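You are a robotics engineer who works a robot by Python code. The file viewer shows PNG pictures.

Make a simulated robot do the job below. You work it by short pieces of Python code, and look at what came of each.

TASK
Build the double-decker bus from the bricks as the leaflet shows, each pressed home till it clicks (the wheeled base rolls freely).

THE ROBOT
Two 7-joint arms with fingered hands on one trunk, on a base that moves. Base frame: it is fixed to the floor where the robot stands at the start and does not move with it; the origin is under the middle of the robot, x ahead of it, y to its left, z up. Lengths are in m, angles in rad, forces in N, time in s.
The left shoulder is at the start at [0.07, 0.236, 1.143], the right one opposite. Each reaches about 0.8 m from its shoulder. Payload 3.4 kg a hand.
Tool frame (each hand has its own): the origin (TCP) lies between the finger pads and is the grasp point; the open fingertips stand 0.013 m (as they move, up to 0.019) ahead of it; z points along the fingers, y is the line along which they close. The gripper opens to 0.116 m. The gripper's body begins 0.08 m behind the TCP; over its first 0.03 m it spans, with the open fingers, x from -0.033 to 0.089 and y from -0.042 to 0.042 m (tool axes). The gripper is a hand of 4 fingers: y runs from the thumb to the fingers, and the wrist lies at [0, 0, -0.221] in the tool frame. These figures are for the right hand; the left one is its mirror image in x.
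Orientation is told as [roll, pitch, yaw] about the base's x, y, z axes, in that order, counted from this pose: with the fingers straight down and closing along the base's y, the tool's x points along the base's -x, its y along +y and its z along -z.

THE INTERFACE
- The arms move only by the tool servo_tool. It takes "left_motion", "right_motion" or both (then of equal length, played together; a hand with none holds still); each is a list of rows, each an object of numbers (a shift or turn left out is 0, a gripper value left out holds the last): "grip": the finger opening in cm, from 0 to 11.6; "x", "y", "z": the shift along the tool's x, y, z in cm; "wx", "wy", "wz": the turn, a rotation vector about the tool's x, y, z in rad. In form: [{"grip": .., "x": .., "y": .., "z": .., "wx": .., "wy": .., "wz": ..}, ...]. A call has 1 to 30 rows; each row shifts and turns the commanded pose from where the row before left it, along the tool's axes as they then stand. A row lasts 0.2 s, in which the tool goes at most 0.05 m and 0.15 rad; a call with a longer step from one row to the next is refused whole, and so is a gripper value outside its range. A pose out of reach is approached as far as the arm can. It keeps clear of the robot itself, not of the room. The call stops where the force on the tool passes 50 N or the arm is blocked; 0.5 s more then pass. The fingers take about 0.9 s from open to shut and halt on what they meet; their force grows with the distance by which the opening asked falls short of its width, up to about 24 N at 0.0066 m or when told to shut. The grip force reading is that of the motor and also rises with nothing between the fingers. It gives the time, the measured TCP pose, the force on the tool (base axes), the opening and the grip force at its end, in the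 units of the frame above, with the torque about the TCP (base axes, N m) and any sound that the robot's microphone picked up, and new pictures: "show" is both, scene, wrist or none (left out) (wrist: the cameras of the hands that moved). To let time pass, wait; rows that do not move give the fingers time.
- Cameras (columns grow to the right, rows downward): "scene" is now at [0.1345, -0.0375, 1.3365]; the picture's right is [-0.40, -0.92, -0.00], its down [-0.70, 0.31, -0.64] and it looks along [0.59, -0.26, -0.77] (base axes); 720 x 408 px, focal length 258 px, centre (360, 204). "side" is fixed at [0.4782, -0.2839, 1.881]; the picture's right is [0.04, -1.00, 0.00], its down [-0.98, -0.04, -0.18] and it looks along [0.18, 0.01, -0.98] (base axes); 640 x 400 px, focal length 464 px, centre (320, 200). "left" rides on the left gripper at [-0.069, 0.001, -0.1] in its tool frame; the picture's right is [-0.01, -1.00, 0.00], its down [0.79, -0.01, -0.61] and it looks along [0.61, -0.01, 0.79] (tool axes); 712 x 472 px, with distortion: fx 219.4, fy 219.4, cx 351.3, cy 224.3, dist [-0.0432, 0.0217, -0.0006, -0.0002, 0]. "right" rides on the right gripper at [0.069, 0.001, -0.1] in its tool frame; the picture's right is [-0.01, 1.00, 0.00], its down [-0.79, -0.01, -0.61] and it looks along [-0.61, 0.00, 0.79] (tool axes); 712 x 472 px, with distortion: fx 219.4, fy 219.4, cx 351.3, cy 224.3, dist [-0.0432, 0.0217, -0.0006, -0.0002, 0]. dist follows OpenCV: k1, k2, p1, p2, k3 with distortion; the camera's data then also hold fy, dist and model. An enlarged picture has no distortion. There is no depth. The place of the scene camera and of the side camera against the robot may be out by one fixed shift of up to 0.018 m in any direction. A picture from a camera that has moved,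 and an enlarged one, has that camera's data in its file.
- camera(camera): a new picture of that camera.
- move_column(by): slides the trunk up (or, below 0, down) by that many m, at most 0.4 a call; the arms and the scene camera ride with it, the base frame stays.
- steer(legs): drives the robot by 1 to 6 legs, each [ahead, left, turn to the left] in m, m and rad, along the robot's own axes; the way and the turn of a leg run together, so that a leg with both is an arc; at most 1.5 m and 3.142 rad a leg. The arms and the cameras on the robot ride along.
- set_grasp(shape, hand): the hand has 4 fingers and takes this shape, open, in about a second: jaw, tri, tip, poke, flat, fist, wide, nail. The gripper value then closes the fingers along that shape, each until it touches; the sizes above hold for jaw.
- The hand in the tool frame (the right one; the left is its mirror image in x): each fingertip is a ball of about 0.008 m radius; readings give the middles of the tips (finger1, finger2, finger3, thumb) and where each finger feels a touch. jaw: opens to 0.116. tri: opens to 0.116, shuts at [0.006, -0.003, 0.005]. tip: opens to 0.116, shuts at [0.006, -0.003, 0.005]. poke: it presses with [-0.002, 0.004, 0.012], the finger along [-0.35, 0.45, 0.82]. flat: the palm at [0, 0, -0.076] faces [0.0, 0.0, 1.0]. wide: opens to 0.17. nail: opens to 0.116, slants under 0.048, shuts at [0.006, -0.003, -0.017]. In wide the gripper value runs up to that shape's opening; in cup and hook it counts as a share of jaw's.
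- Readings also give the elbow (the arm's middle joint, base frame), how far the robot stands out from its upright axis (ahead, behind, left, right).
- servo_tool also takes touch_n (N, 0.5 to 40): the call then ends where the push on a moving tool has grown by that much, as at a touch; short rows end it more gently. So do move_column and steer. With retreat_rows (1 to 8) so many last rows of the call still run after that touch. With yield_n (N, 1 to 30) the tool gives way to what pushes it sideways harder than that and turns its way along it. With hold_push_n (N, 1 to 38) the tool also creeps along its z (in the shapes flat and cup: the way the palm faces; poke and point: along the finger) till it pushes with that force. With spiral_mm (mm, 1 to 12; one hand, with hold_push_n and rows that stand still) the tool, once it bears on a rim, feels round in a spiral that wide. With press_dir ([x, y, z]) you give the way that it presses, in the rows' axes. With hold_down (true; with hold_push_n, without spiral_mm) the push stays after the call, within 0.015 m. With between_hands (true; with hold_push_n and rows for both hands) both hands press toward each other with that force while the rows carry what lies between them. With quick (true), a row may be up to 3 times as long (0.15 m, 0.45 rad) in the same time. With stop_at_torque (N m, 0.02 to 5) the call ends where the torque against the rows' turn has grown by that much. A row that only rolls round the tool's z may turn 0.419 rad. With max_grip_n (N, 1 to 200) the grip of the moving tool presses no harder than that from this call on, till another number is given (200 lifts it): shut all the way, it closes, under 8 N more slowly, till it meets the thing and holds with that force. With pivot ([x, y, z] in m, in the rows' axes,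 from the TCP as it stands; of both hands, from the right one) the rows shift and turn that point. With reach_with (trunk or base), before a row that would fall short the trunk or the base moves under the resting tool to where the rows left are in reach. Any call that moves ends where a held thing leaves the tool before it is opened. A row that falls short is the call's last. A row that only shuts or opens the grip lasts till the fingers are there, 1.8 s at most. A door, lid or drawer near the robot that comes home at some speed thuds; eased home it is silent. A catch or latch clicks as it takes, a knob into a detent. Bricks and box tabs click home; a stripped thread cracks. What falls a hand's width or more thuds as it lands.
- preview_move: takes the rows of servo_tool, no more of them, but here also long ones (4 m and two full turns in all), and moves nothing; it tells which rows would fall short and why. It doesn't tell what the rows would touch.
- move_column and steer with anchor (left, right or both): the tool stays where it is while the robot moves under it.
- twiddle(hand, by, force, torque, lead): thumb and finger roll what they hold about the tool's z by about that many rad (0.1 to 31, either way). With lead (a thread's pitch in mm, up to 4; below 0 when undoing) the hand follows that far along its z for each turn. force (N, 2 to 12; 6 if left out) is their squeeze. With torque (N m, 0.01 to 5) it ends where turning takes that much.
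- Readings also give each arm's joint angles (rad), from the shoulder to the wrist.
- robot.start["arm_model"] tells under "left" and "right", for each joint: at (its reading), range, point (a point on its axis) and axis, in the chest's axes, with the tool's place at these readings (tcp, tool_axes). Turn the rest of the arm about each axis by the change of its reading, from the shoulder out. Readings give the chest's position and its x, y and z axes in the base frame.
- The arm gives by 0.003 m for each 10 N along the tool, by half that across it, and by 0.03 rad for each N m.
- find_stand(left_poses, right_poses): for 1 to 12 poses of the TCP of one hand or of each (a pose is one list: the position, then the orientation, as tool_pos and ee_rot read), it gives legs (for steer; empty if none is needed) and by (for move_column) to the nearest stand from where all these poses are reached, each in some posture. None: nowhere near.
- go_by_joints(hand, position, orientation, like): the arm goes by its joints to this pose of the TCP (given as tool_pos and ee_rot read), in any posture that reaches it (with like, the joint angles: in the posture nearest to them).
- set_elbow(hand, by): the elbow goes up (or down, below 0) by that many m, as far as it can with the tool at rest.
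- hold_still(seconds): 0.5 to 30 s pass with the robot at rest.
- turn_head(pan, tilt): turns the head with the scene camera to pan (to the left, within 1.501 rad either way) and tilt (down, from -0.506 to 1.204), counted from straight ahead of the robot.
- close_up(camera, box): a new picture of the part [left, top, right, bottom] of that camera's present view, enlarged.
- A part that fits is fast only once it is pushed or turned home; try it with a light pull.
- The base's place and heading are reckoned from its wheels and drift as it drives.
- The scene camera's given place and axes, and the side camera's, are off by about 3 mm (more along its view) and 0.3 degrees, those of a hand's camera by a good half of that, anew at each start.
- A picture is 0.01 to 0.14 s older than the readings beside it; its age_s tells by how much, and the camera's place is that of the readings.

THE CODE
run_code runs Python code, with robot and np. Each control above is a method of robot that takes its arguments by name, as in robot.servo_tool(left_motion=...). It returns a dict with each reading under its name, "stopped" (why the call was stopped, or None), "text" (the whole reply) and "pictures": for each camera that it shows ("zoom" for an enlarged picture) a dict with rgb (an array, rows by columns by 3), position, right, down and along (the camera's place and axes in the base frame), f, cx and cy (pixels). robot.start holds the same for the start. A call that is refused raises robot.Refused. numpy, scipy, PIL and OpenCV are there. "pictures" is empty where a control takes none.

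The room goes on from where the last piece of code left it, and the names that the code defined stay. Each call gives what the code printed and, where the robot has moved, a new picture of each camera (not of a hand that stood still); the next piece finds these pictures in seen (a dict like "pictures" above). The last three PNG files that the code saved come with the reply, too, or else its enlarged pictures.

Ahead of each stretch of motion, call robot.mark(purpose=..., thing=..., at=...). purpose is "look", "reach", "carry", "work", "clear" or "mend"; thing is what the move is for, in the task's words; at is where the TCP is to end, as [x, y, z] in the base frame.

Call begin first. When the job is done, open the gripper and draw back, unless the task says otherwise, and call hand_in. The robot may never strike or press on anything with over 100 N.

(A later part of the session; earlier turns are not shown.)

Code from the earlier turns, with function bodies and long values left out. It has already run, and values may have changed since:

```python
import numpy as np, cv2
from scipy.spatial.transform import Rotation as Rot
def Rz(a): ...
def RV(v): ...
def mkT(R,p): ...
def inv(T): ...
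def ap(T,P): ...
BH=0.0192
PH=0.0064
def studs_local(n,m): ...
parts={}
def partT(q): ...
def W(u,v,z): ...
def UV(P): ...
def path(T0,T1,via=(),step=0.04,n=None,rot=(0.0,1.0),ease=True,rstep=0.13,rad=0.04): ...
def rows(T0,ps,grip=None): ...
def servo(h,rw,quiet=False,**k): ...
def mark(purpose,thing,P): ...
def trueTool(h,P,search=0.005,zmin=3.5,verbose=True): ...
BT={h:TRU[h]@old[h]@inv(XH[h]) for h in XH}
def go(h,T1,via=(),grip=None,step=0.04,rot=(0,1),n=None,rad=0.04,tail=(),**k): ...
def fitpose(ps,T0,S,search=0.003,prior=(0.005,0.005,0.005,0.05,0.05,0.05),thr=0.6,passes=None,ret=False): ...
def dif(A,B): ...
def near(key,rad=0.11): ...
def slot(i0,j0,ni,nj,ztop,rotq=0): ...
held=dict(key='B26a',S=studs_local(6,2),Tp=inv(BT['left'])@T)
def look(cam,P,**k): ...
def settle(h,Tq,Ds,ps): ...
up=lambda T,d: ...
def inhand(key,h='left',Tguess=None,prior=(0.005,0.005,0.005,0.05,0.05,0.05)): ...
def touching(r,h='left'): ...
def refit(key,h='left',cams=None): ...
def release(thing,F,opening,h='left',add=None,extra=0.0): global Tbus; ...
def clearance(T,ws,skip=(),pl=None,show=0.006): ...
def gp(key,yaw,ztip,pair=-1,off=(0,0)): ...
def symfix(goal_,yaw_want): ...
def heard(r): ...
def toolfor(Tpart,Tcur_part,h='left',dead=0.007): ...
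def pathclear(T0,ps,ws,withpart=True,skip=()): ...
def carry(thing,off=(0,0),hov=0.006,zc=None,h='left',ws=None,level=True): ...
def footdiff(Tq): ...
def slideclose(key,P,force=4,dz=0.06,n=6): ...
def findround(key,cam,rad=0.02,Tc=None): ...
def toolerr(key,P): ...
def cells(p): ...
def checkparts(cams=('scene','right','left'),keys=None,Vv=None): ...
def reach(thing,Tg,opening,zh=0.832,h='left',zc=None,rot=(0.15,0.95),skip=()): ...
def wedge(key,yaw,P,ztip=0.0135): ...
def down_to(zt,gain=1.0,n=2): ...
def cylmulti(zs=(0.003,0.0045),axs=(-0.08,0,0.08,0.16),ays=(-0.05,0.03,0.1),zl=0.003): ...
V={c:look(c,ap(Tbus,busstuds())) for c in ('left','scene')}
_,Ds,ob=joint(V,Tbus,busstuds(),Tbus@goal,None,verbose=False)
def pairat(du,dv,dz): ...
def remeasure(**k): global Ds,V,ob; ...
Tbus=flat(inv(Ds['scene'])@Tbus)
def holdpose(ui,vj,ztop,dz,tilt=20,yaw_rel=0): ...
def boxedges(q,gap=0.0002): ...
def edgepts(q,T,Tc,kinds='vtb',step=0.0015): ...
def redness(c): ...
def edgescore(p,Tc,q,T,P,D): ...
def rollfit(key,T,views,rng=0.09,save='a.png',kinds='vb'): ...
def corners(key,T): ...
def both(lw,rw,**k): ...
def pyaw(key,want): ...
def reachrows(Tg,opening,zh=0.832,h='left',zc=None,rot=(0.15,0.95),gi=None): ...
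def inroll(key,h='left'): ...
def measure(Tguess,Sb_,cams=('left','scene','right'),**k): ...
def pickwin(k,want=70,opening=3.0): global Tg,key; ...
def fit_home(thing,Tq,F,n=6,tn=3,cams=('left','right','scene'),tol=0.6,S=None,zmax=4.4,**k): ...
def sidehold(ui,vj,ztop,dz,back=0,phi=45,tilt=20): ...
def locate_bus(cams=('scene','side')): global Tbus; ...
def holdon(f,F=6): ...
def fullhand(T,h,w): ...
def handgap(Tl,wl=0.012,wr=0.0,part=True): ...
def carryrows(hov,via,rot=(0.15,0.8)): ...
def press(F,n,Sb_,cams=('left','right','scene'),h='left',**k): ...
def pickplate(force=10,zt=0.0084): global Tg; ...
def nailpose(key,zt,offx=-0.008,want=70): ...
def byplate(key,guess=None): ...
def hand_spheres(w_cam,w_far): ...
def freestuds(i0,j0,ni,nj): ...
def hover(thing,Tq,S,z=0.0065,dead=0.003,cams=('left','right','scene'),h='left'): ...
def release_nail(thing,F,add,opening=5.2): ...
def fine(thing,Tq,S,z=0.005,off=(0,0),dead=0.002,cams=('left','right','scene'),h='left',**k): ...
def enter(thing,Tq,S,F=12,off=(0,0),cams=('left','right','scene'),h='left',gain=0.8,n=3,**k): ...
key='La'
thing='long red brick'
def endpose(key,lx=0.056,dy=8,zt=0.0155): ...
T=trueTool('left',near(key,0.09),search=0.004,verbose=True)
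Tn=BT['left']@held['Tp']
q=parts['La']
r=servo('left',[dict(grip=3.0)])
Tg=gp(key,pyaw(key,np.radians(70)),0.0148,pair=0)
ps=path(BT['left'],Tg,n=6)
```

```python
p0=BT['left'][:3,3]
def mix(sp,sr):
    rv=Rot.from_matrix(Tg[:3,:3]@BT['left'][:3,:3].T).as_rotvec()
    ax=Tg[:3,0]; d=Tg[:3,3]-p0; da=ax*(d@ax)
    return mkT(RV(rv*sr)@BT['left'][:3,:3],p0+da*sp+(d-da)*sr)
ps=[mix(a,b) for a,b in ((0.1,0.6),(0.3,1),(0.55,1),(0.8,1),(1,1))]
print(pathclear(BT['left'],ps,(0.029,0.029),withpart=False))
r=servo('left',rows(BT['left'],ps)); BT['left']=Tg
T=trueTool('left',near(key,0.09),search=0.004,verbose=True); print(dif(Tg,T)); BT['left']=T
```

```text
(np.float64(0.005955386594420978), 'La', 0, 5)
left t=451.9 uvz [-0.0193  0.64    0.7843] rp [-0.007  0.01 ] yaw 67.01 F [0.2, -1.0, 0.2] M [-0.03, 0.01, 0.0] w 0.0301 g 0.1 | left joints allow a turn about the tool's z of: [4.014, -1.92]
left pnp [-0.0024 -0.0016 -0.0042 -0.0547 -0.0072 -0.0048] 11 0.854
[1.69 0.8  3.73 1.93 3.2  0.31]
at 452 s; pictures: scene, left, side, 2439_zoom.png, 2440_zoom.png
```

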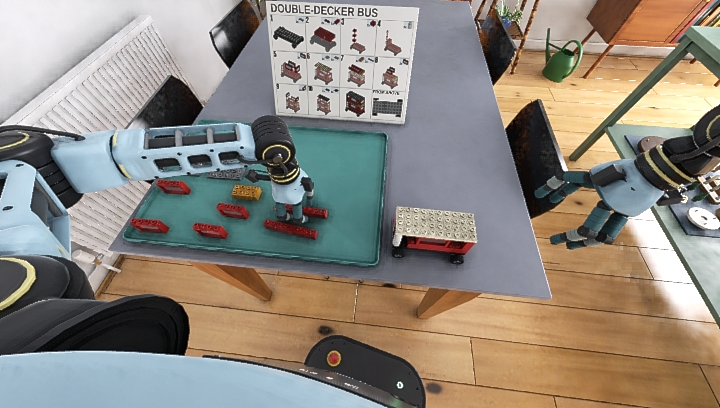

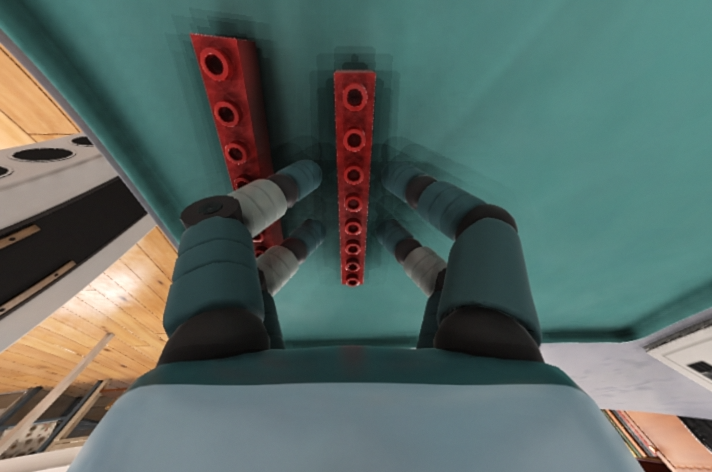

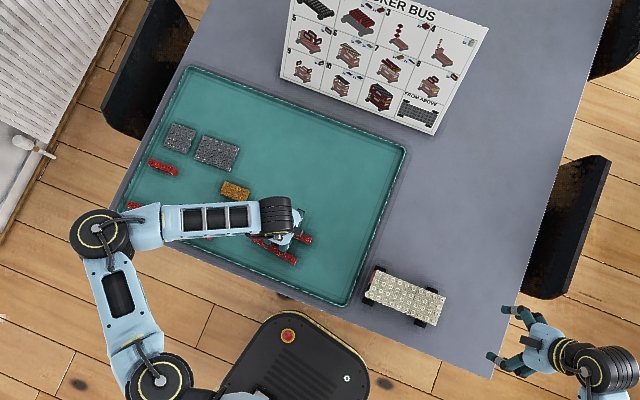

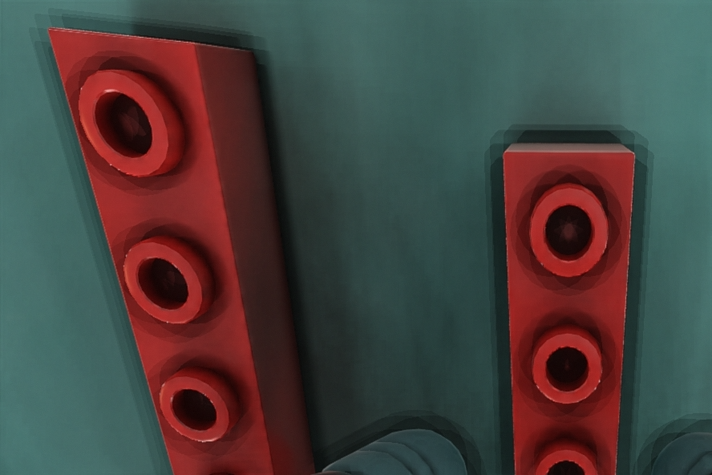

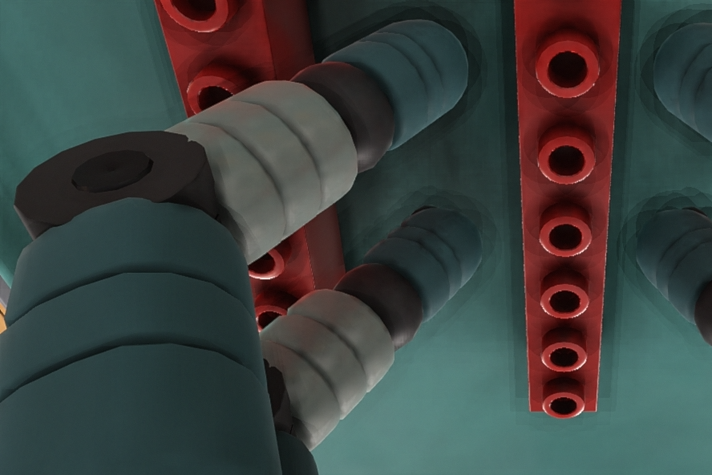

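```python
BT['left']=Tg
inhand(key,prior=(0.004,0.004,0.003,0.003,0.03,0.03)); print(held['Tp'][:3,3]*1000,held['Tp'][:3,0])
tp=held['Tp'][:3,3]
pre=Tg@mkT(np.eye(3),[tp[0],tp[1],tp[2]+0.0039]); print(dif(Tg,pre))
if abs(tp[0])<0.004 and abs(tp[1])<0.003 and abs(tp[2]+0.0039)<0.0025:
    big=np.abs(dif(Tg,pre)[:3]).max()>0.9
    rw=rows(Tg,[pre]) if big else []
    r=servo('left',rw+[dict(grip=0.2),{},{},{}],max_grip_n=24); print(r['left_fingertips'])
    inhand(key,prior=(0.004,0.004,0.003,0.003,0.03,0.03)); inroll(key)
```

```text
inhand 8 0.07 [0.45 1.1  0.57 0.   0.77 0.19]
[ 0.4538 -1.1029 -4.4981] [ 0.9999 -0.0033  0.0134]
[ 0.45 -1.1  -0.6   0.    0.    0.  ]
left t=453.8 uvz [-0.0187  0.6417  0.7844] rp [-0.005  0.007] yaw 67.01 F [-0.4, -0.7, 0.5] M [-0.02, 0.04, 0.0] w 0.0137 g 23.8 | left_touch: [[-0.0188, 0.0062, 0.0038], [0.0184, 0.0085, 0.0036], [0.0185, -0.0081, 0.0034], [-0.0181, -0.0095, 0.0033]] ; left joints allow a turn about the tool's z of: [4.014, -1.92]
[[-0.0189, 0.0116, 0.0041], [0.0195, 0.0132, 0.0042], [0.0185, -0.0114, 0.0038], [-0.0187, -0.0132, 0.0031]]
inhand 8 0.06 [ 0.    0.12  1.18  0.    0.89 -1.46]
roll 1.72 [(np.float64(1.72), np.float32(1.1))]
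in tool [ 0.0023 -0.1241 -5.1074] axis [ 0.0147  0.0302 -0.9994]
at 454 s; pictures: scene, left, side, a.png
```

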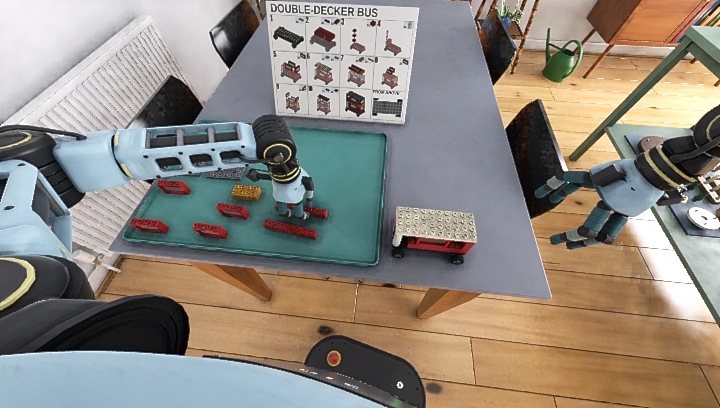

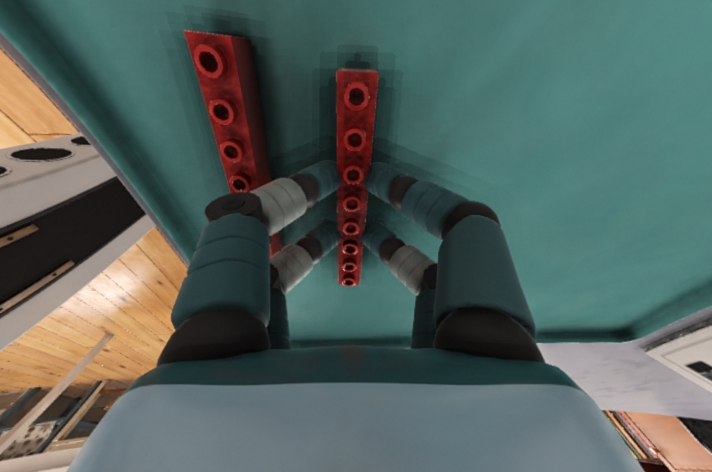

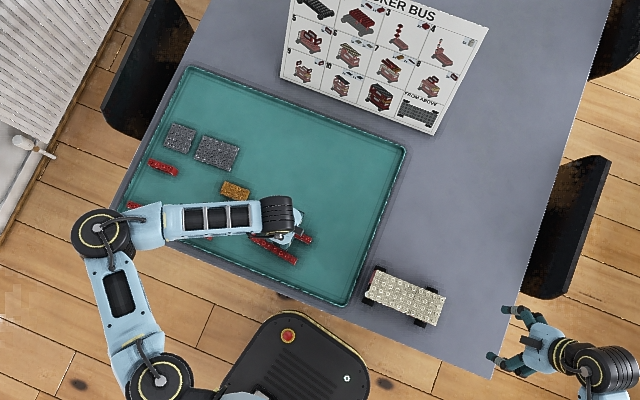

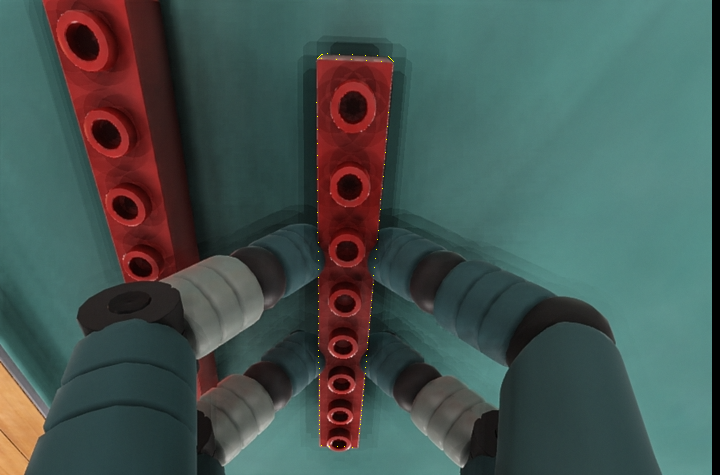

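```python
held['Tp']=held['Tp']@mkT(RV([-np.radians(1.2),0,0]),[0,0,0]); print(held['Tp'][:3,2])
if abs(held['Tp'][1,2])>0.03: held['Tp']=held['Tp']@mkT(RV([np.radians(2.4),0,0]),[0,0,0]); print(held['Tp'][:3,2])
goal=symfix(slot(0,3,8,1,4*BH+PH),np.radians(70))
Tp_=carry(thing,(0,0),hov=0.006,level=False)
S=freestuds(0,3,8,1)
Tq=measure(Tp_,S,cams=('left','right','scene'))
```

```text
[ 0.0153  0.0093 -0.9998]
tilt [-0.53  0.88  0.  ]
path clearance (np.float64(0.006847627326308072), '@C44', 10, 11)
left t=457.5 uvz [0.2734 0.6218 0.8872] rp [0.005 0.027] yaw 71.30 F [-0.1, 1.5, -0.6] M [0.01, 0.01, 0.04] w 0.0133 g 23.2 | left_touch: [[-0.0176, 0.0077, 0.0044], [0.0188, 0.0085, 0.0048], [0.0177, -0.0079, 0.0045], [-0.0175, -0.0085, 0.0022]] ; left joints allow a turn about the tool's z of: [4.538, -1.571]
 left/b n=16 e=0.20 left/p n=8 e=0.20 right/b n=29 e=0.17 right/p n=8 e=0.10 scene/b n=32 e=0.13 scene/p n=5 e=0.14  sd [0.05 0.05 0.06 2.85 0.05 0.04]
rel(bus axes) [ 0.53  0.36 12.87 -0.   -0.77  0.05]
roll 2.18 [(np.float64(1.38), np.float32(1.1)), (np.float64(1.83), np.float32(4.6)), (np.float64(2.41), np.float32(8.1))]
FOOT (bus axes) [ 0.8479  1.2568 12.8869] rot [ 2.1772 -0.7675  0.0598]
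at 458 s; pictures: scene, left, side, a.png
```

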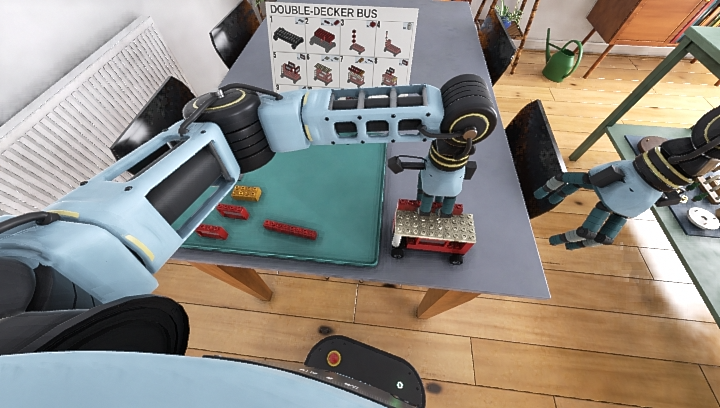

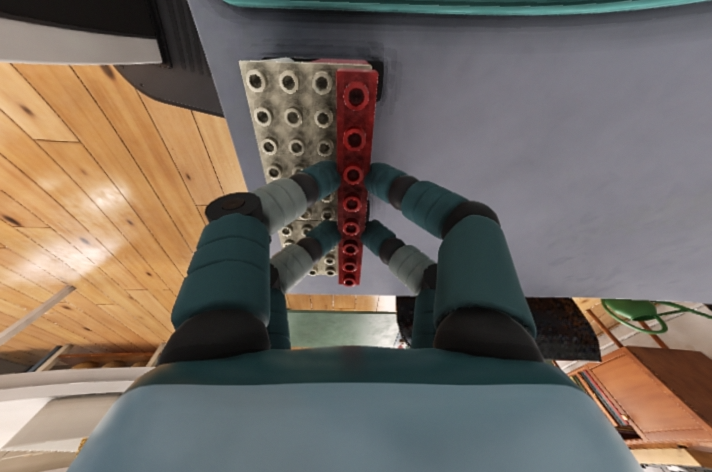

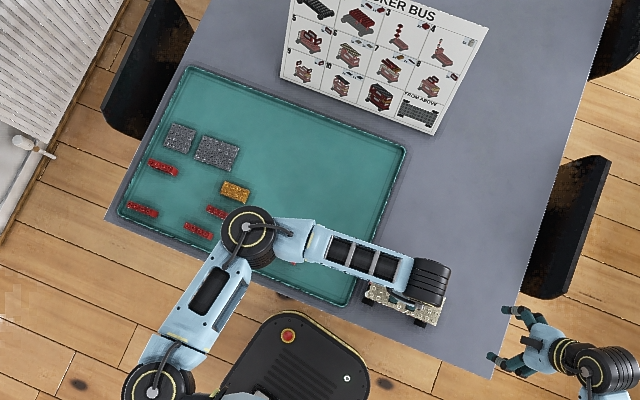

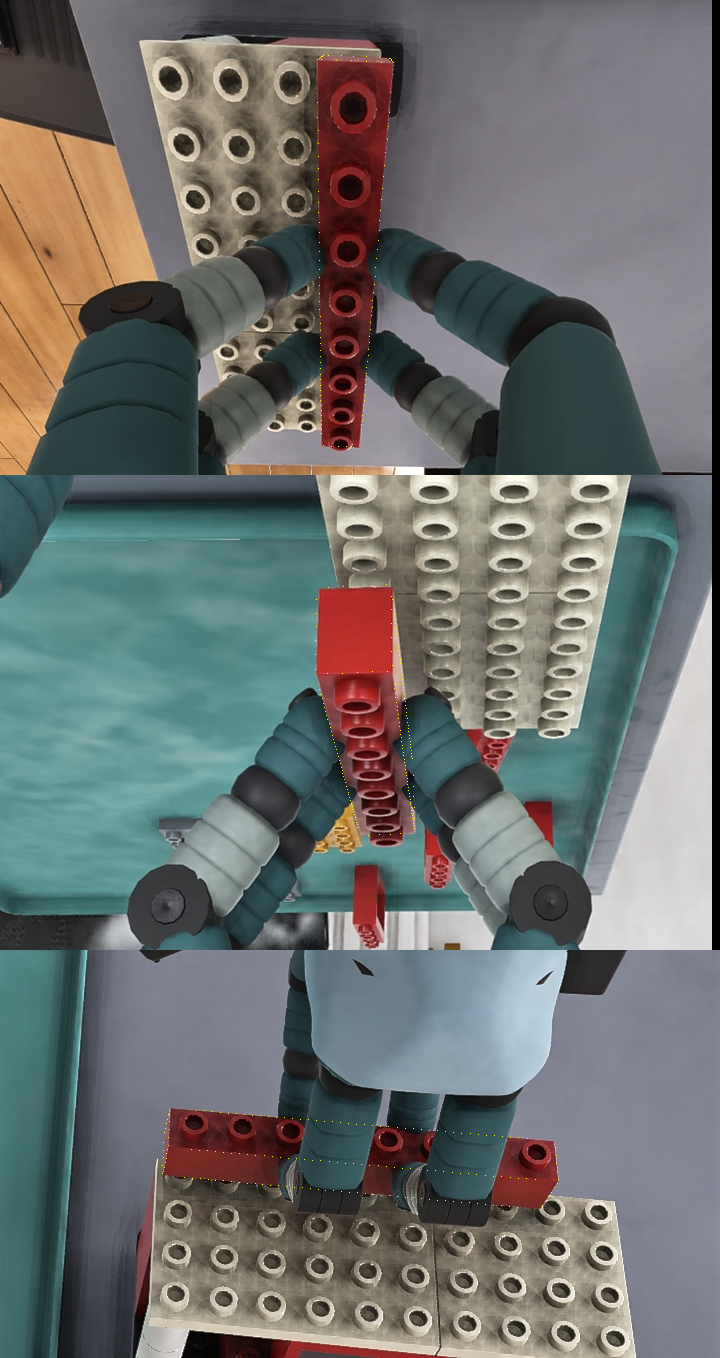

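```python
Tq,d=fine(thing,Tq,S,z=0.0056,dead=0.002); print(d)
```

```text
[-0.6, 0.3, 0.9] None
 left/b n=18 e=0.33 left/p n=8 e=0.18 right/b n=27 e=0.15 right/p n=8 e=0.16 scene/b n=31 e=0.12 scene/p n=5 e=0.21  sd [0.05 0.04 0.06 2.85 0.05 0.03]
rel(bus axes) [-1.35  0.82  5.38  0.    0.27  0.26]
roll 0.0 [(np.float64(0.23), np.float32(1.6)), (np.float64(-0.34), np.float32(4.3)), (np.float64(0.46), np.float32(9.4))]
FOOT (bus axes) [-1.4547  0.8194  5.3802] rot [0.     0.2651 0.2633]
[-1.45  0.82  5.38  0.    0.27  0.26]
at 459 s; pictures: scene, left, side, a.png
```

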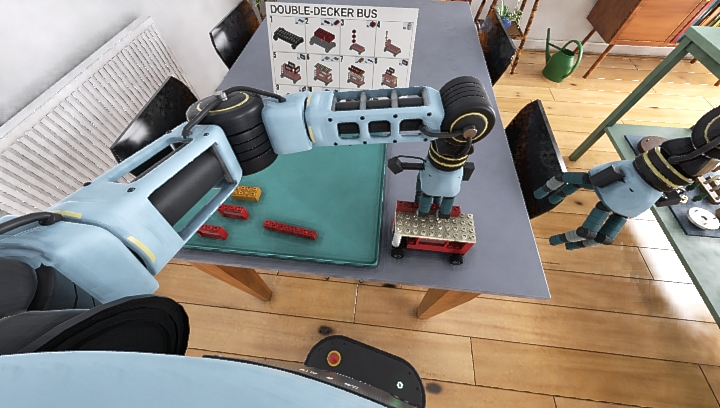

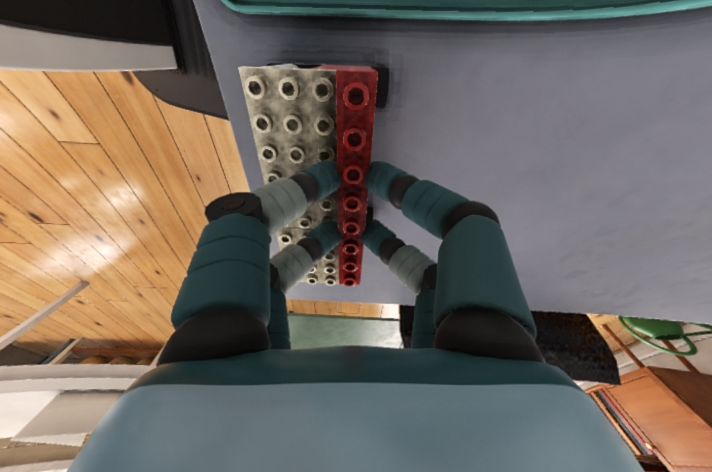

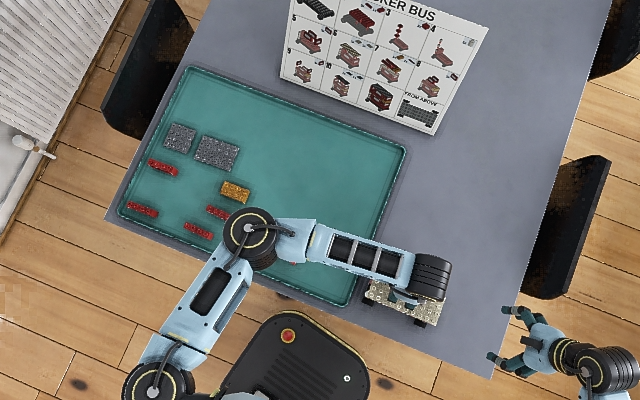

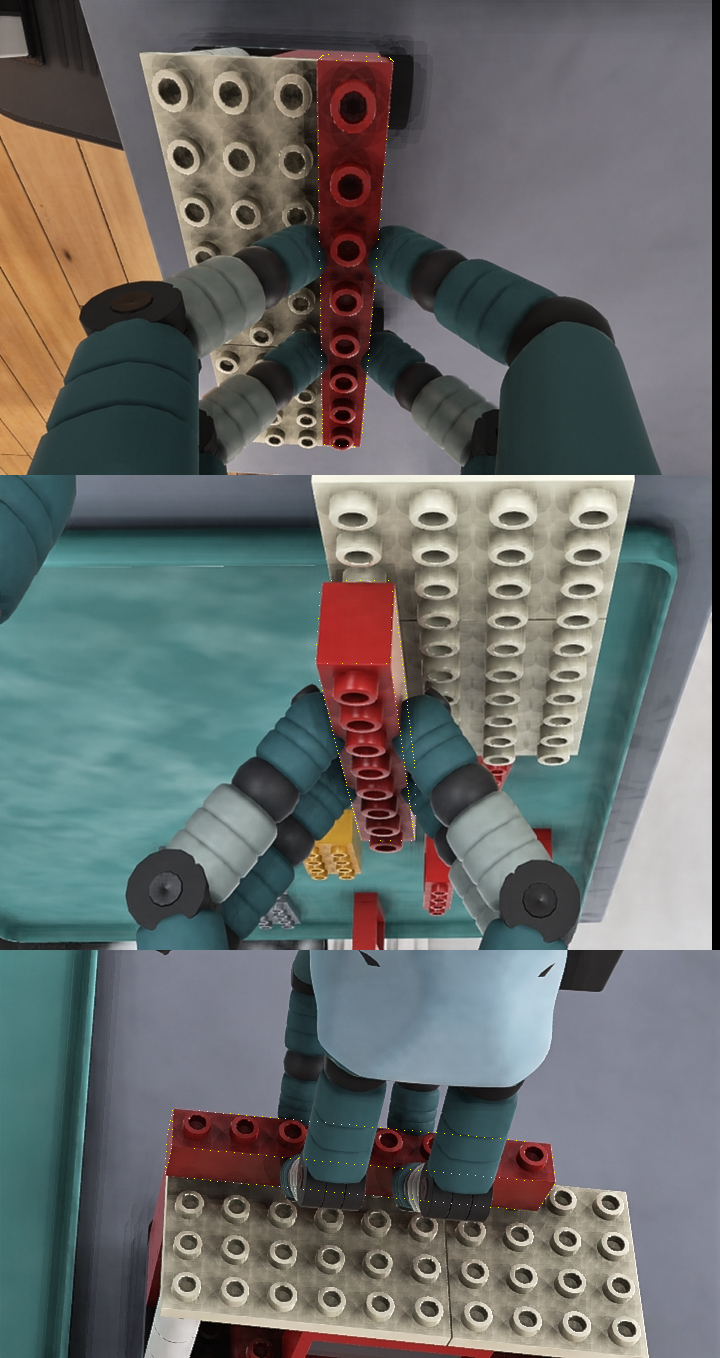

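```python
def nudge(thing,Tq,S,z=0.005,off=(0,0),dead=0.002,cams=('left','right','scene'),h='left',**k):
    settle(h,Tq,Ds,V[h]); Ts=toolfor(Tbus@mkT(np.eye(3),[off[0],off[1],0])@goal,Tq,dead=dead)
    mark('work',thing,Ts[:3,3])
    r=servo(h,rows(BT[h],[up(Ts,z)]),quiet=True); print(r[h+'_ft_force'],r['stopped'])
    Tq=measure(up(Tbus@goal,z),S,cams=cams,**k); return Tq,footdiff(Tq)
Tq,d=nudge(thing,Tq,S,z=0.0052); print(d)
if abs(d[0])<0.7 and abs(d[1])<0.7 and abs(d[5])<0.35 and abs(d[3])<1.2:
    Tq,d,r=enter(thing,Tq,S,F=10,gain=0.9); print(d)
```

```text
[0.5, -0.4, -0.3] None
 left/b n=18 e=0.31 left/p n=8 e=0.19 right/b n=27 e=0.18 right/p n=8 e=0.09 scene/b n=28 e=0.14 scene/p n=5 e=0.21  sd [0.04 0.04 0.06 2.85 0.05 0.03]
rel(bus axes) [ 0.12 -0.17  4.8   0.    0.27  0.26]
roll -0.11 [(np.float64(0.23), np.float32(2.0)), (np.float64(-0.34), np.float32(4.1)), (np.float64(0.34), np.float32(9.5))]
FOOT (bus axes) [ 0.0126 -0.213   4.8015] rot [-0.1146  0.2674  0.258 ]
[ 0.01 -0.21  4.8  -0.11  0.27  0.26]
left t=460.4 uvz [0.2722 0.6227 0.878 ] rp [0.038 0.016] yaw 71.02 F [1.3, -0.6, 10.5] M [0.01, -0.05, 0.01] w 0.014 g 23.5 | left_touch: [[-0.0179, 0.0075, 0.0043], [0.0191, 0.0085, 0.0043], [0.0191, -0.0079, 0.0041], [-0.0187, -0.0089, 0.0032]] ; left joints allow a turn about the tool's z of: [4.538, -1.571]
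 left/b n=18 e=0.31 left/p n=8 e=0.21 right/b n=26 e=0.14 right/p n=8 e=0.12 scene/b n=29 e=0.11 scene/p n=5 e=0.18  sd [0.04 0.04 0.06 2.85 0.05 0.03]
rel(bus axes) [-0.08  0.3   3.16 -0.   -0.11 -0.03]
roll 0.23 [(np.float64(0.46), np.float32(0.8)), (np.float64(5.16), np.float32(4.7)), (np.float64(0.92), np.float32(10.8))]
FOOT (bus axes) [-0.032   0.3974  3.1597] rot [ 0.2292 -0.1121 -0.0321]
[-0.03  0.4   3.16  0.23 -0.11 -0.03]
at 461 s; pictures: scene, side, a.png
```

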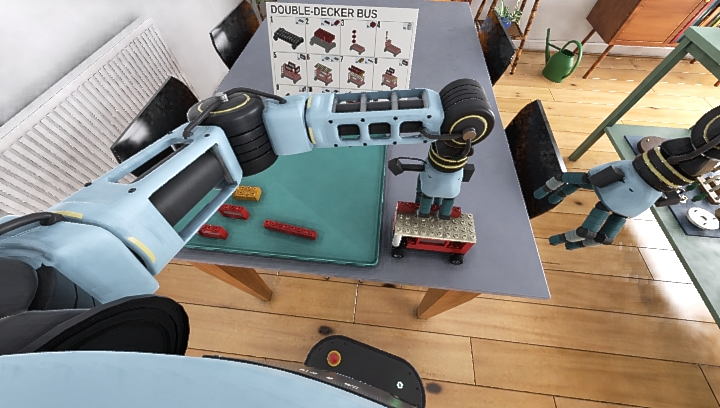

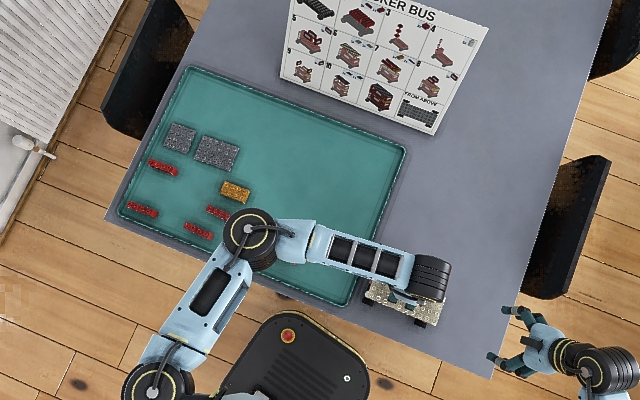

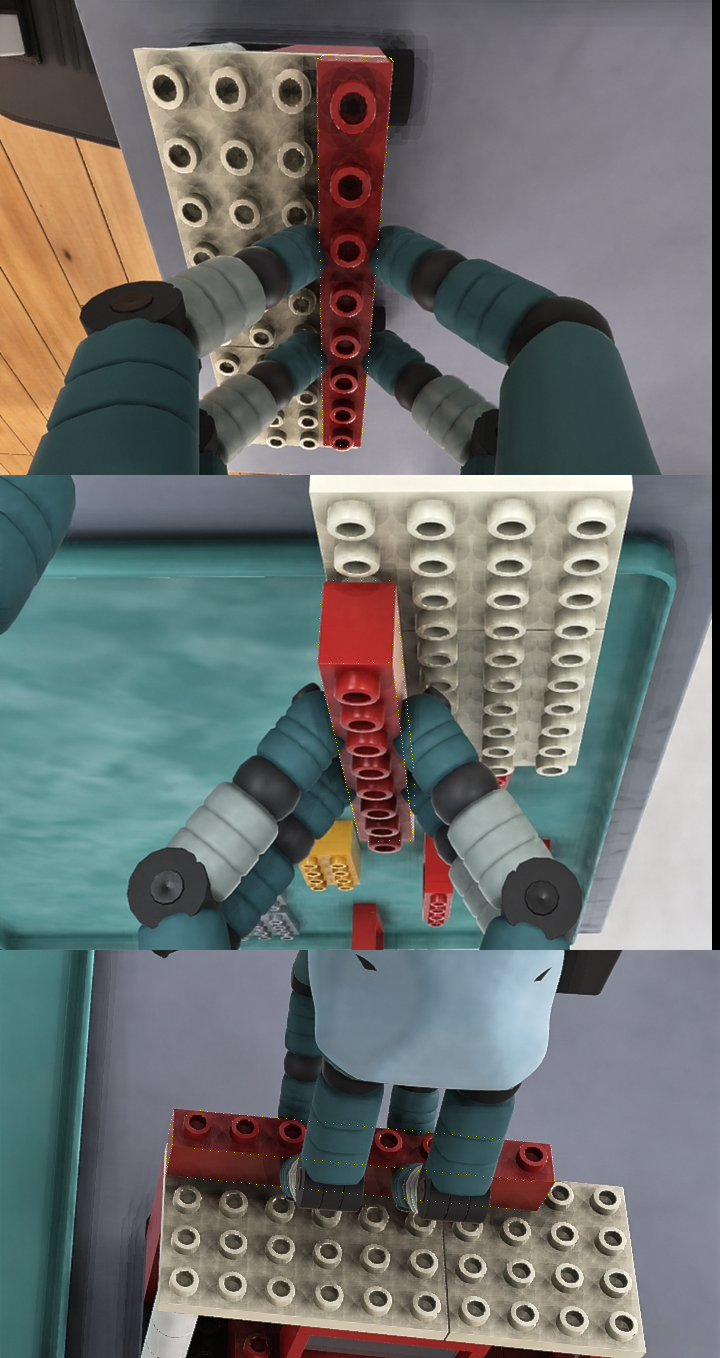

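```python
Tq,d,r=press(31,7,S); print(d,heard(r),r['left_fingertips'])
```

```text
left t=462.1 uvz [0.2734 0.6222 0.8733] rp [0.035 0.02 ] yaw 70.90 F [-0.6, -0.7, 31.2] M [0.0, -0.02, 0.02] w 0.0152 g 23.7 | left_touch: [[-0.0189, 0.0066, 0.0037], [0.0191, 0.008, 0.0041], [0.019, -0.0083, 0.0041], [-0.0191, -0.0086, 0.0036]] ; left joints allow a turn about the tool's z of: [4.363, -1.745] ; heard: click
 left/b n=16 e=0.24 left/p n=8 e=0.21 right/b n=24 e=0.11 right/p n=8 e=0.17 scene/b n=27 e=0.10 scene/p n=5 e=0.14  sd [0.04 0.04 0.06 2.85 0.05 0.03]
rel(bus axes) [-0.05  0.07  0.06  0.   -0.08 -0.03]
roll 0.46 [(np.float64(0.69), np.float32(1.5)), (np.float64(0.46), np.float32(3.9)), (np.float64(1.83), np.float32(8.8))]
FOOT (bus axes) [-0.0204  0.2568  0.0592] rot [ 0.4584 -0.0811 -0.0318]
[-0.02  0.26  0.06  0.46 -0.08 -0.03] ['heard: click'] [[-0.0189, 0.0116, 0.0041], [0.0183, 0.0123, 0.0043], [0.0187, -0.0126, 0.0039], [-0.0194, -0.0124, 0.0028]]
at 462 s; pictures: scene, left, side, a.png
```

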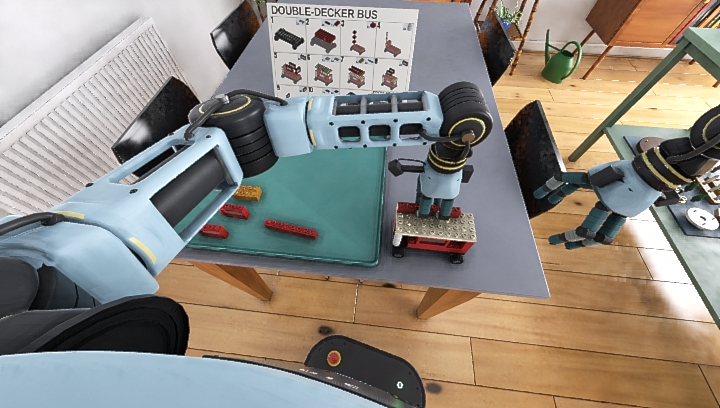

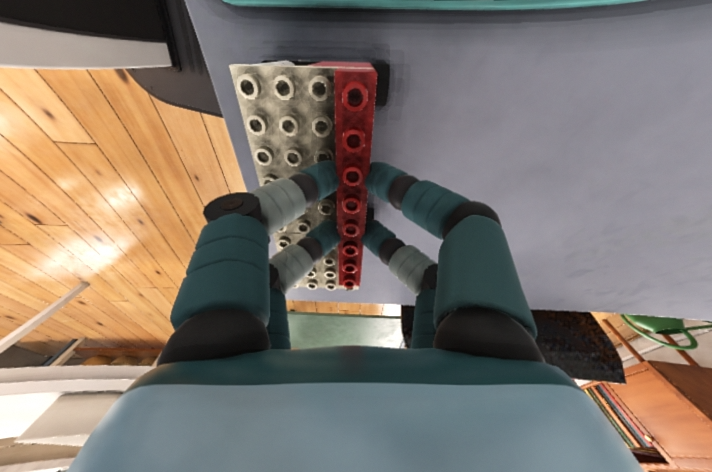

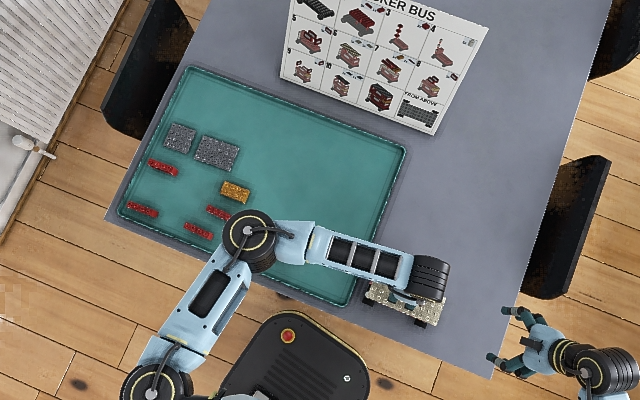

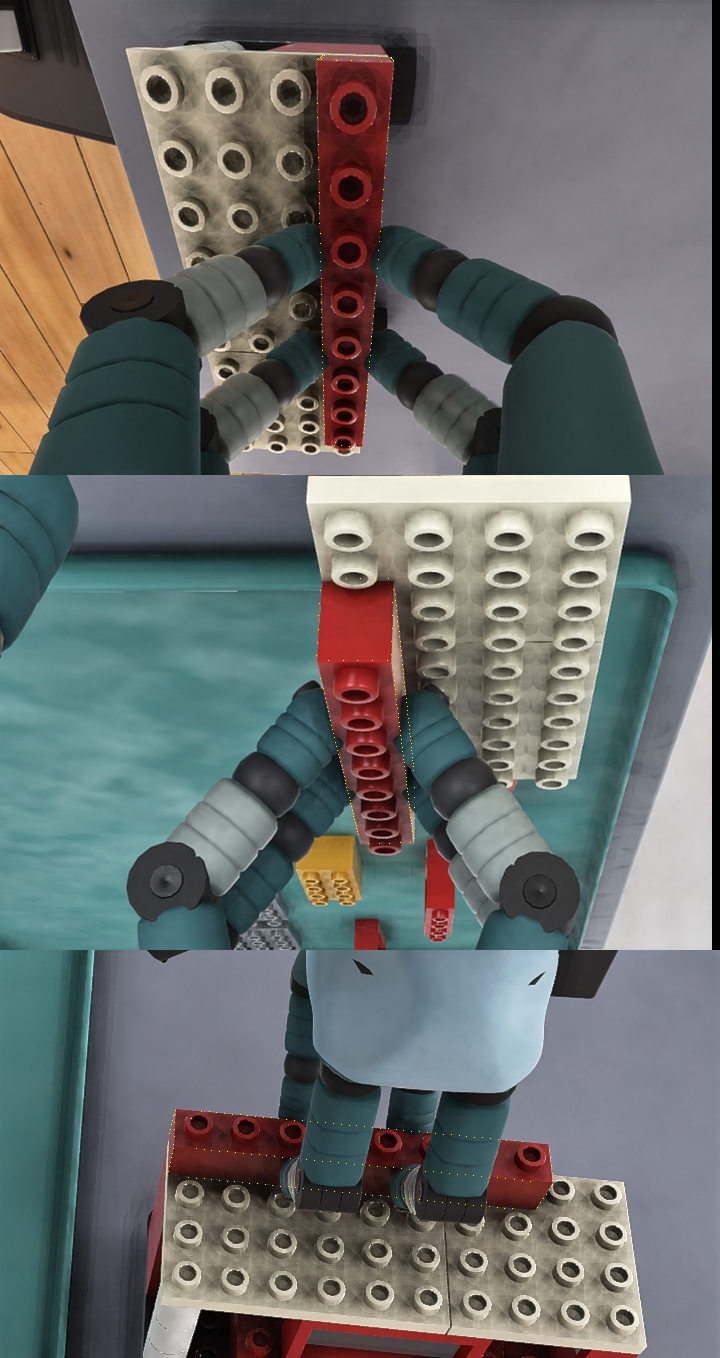

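```python
ok=release(thing,31,2.8,add=('La',0,3,8,1,3*BH+PH,4*BH+PH))
checkparts(('scene',),['Lb','Y24'])
print(parts['Lb'])
```

```text
left t=463.7 uvz [0.2721 0.6223 0.8719] rp [0.041 0.015] yaw 71.08 F [0.1, -0.7, 0.2] M [-0.02, -0.02, 0.0] w 0.0294 g 0.1 | left joints allow a turn about the tool's z of: [4.363, -1.571]
[[-0.0194, 0.0231, 0.0042], [0.0194, 0.0218, 0.0042], [0.0188, -0.0214, 0.005], [-0.0184, -0.021, 0.0043]]
free
{'n': 8, 'm': 1, 'h': 0.0192, 'x': np.float64(0.5636683520413082), 'y': np.float64(-0.1737428301811875), 'z': np.float64(0.7892240047185015), 'a': np.float64(-2.0836597528090204)}
at 464 s; pictures: scene, left, side, 2529_zoom.png
```

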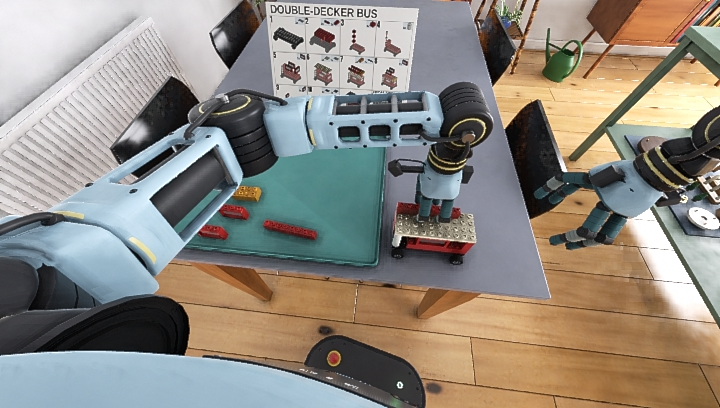

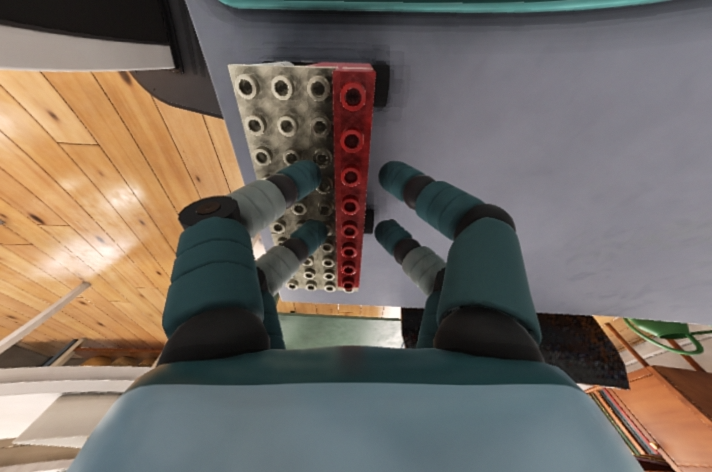

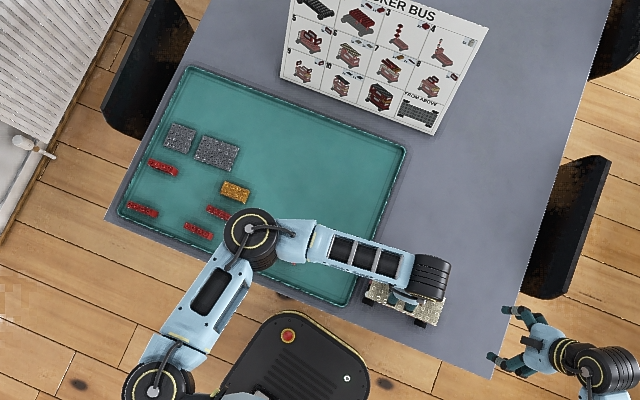

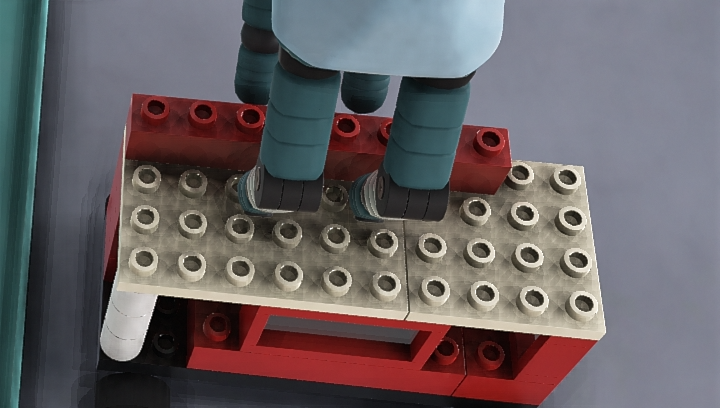

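```python
def scenefit(k,cam='scene',update=True):
    q=parts[k]; Sx=studs_local(q['n'],q['m']); T0=partT(q)
    ps=look(cam,ap(T0,Sx))
    T,n,e=fitpose(ps,T0,Sx,0.005,prior=(0.005,0.005,0.00005,0.001,0.001,0.08)); print(k,n,round(e,2),dif(T0,T))
    if update and n>=4 and e<0.5: q['x'],q['y']=T[0,3],T[1,3]; q['a']=np.arctan2(T[1,0],T[0,0])
scenefit('Y24',update=False); scenefit('Lb')
```

```text
Y24 6 0.06 [-0.06  0.01  0.    0.    0.    0.08]
Lb 8 0.04 [ 0.17 -2.42  0.   -0.    0.    2.01]
at 464 s; pictures: 2532_zoom.png, 2534_zoom.png
```

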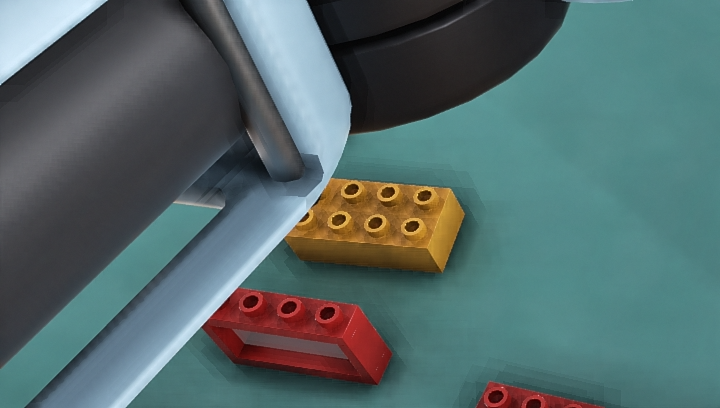

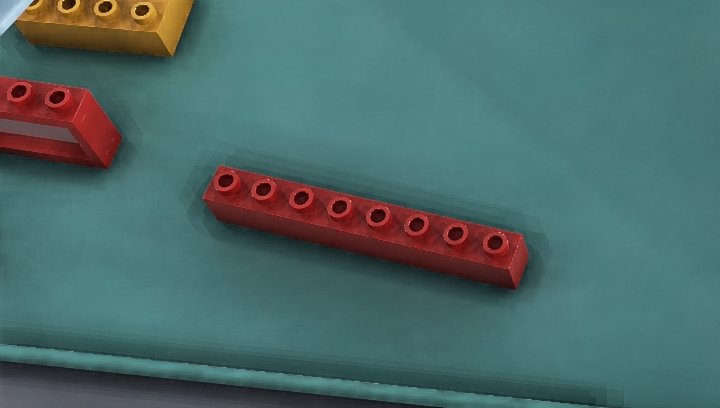

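```python
key='Lb'; thing='long red brick'
def relpose(key,Tcmd,h='left'):
    """true hand pose from the part alone, keeping the commanded level"""
    BT[h]=Tcmd; inhand(key,prior=(0.005,0.005,0.003,0.002,0.004,0.03))
    T=partT(parts[key])@inv(held['Tp']); print('rel',dif(Tcmd,T)); BT[h]=T; return dif(Tcmd,T)
Tg=gp(key,pyaw(key,np.radians(70)),0.0148,pair=0); print(clearance(Tg,[(0.03,0.03)],skip=[key]))
lw,T1,c=reachrows(Tg,2.9,zh=0.822)
lw=[{k:v for k,v in x.items() if k!='grip'} for x in lw]; assert c>0.001
mark('reach',thing,Tg[:3,3])
r=servo('left',lw); assert not r['stopped']
relpose(key,T1); print(locate_bus())
```

```text
{}
path 10 [(np.float64(15.0), '@La', 1, 6), (np.float64(25.3), 'Lb', 5, 6)]
left t=467.0 uvz [-0.0327  0.5857  0.8203] rp [ 0.    -0.001] yaw 62.54 F [-0.7, -0.3, -0.2] M [0.0, 0.0, 0.05] w 0.0288 g 0.1 | left joints allow a turn about the tool's z of: [4.014, -1.92]
inhand 8 0.04 [-0.44  2.08  2.17 -0.   -0.04 -0.04]
rel [ 0.46  2.08  2.17  0.   -0.04 -0.04]
bus scene 40 0.06 peak 25.1/22.0 [0.2908 0.5966 0.7973] [ 0.25 -0.22  0.4  -0.01  0.    0.02]
bus side 40 0.07 peak 22.8/19.9 [0.2908 0.5966 0.7974] [ 0.28 -0.25  0.47 -0.08  0.    0.01]
True
at 467 s; pictures: scene, left, side, 2538_zoom.png, 2540_zoom.png, 2542_zoom.png
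```

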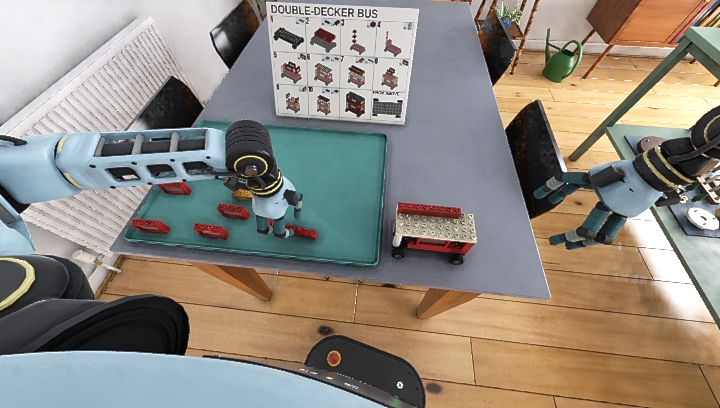

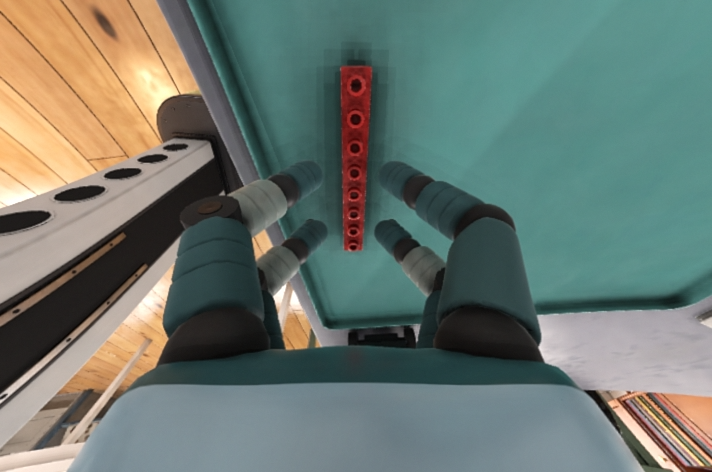

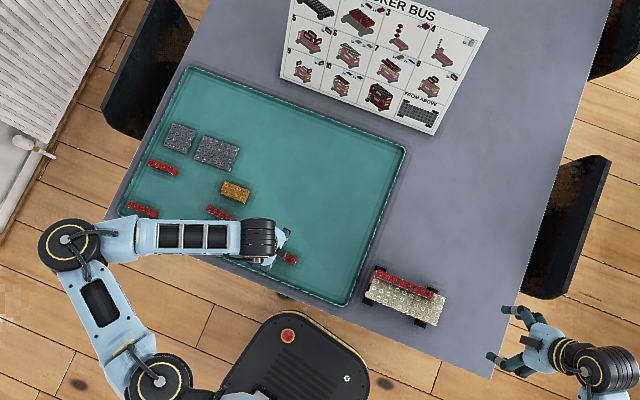

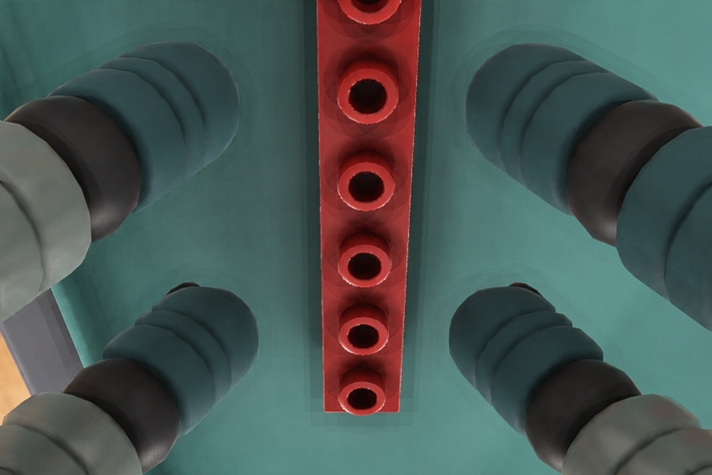

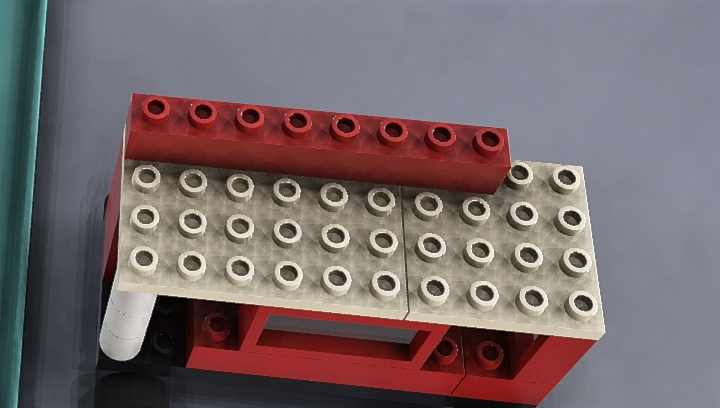

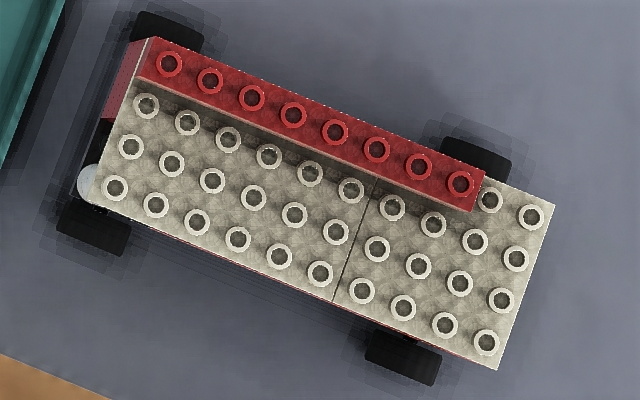

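```python
r=go('left',Tg,via=[Tg[:3,3]+[0,0,0.025]],step=0.018,rad=0.008,rot=(0,0.4))
d=relpose(key,Tg)
assert np.abs(d[:3]).max()<3
rw=rows(BT['left'],[Tg]) if np.abs(d[:3]).max()>0.9 else []
if rw: BT['left']=Tg
r=servo('left',rw+[dict(grip=0.2),{},{},{}],max_grip_n=24); print(r['left_fingertips'])
inhand(key,prior=(0.004,0.004,0.003,0.003,0.03,0.03)); inroll(key)
```

```text
left t=468.1 uvz [-0.033   0.5883  0.7851] rp [ 0.    -0.001] yaw 62.54 F [0.4, -1.4, 0.2] M [0.01, 0.01, -0.02] w 0.0288 g 0.0 | left joints allow a turn about the tool's z of: [4.014, -1.92]
inhand 8 0.06 [ 0.8  -0.71  0.21  0.    0.06 -0.02]
rel [-0.8  -0.71  0.22 -0.    0.06 -0.02]
left t=469.7 uvz [-0.0331  0.5883  0.7851] rp [ 0.    -0.001] yaw 62.54 F [-0.2, 0.5, 0.5] M [0.0, -0.01, -0.01] w 0.0142 g 24.1 | left_touch: [[-0.0181, 0.0087, 0.004], [0.0188, 0.0083, 0.0038], [0.0191, -0.0072, 0.0041], [-0.0187, -0.0073, 0.003]] ; left joints allow a turn about the tool's z of: [4.014, -1.92]
[[-0.0182, 0.0133, 0.0044], [0.019, 0.0126, 0.0042], [0.0189, -0.0123, 0.0043], [-0.0196, -0.0125, 0.0036]]
inhand 8 0.05 [ 0.08 -0.15  1.03 -0.    0.26 -0.2 ]
roll 1.03 [(np.float64(1.03), np.float32(1.5))]
in tool [ 0.8801  0.8588 -5.1708] axis [ 0.0055  0.018  -0.9998]
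at 470 s; pictures: scene, left, side, a.png
```

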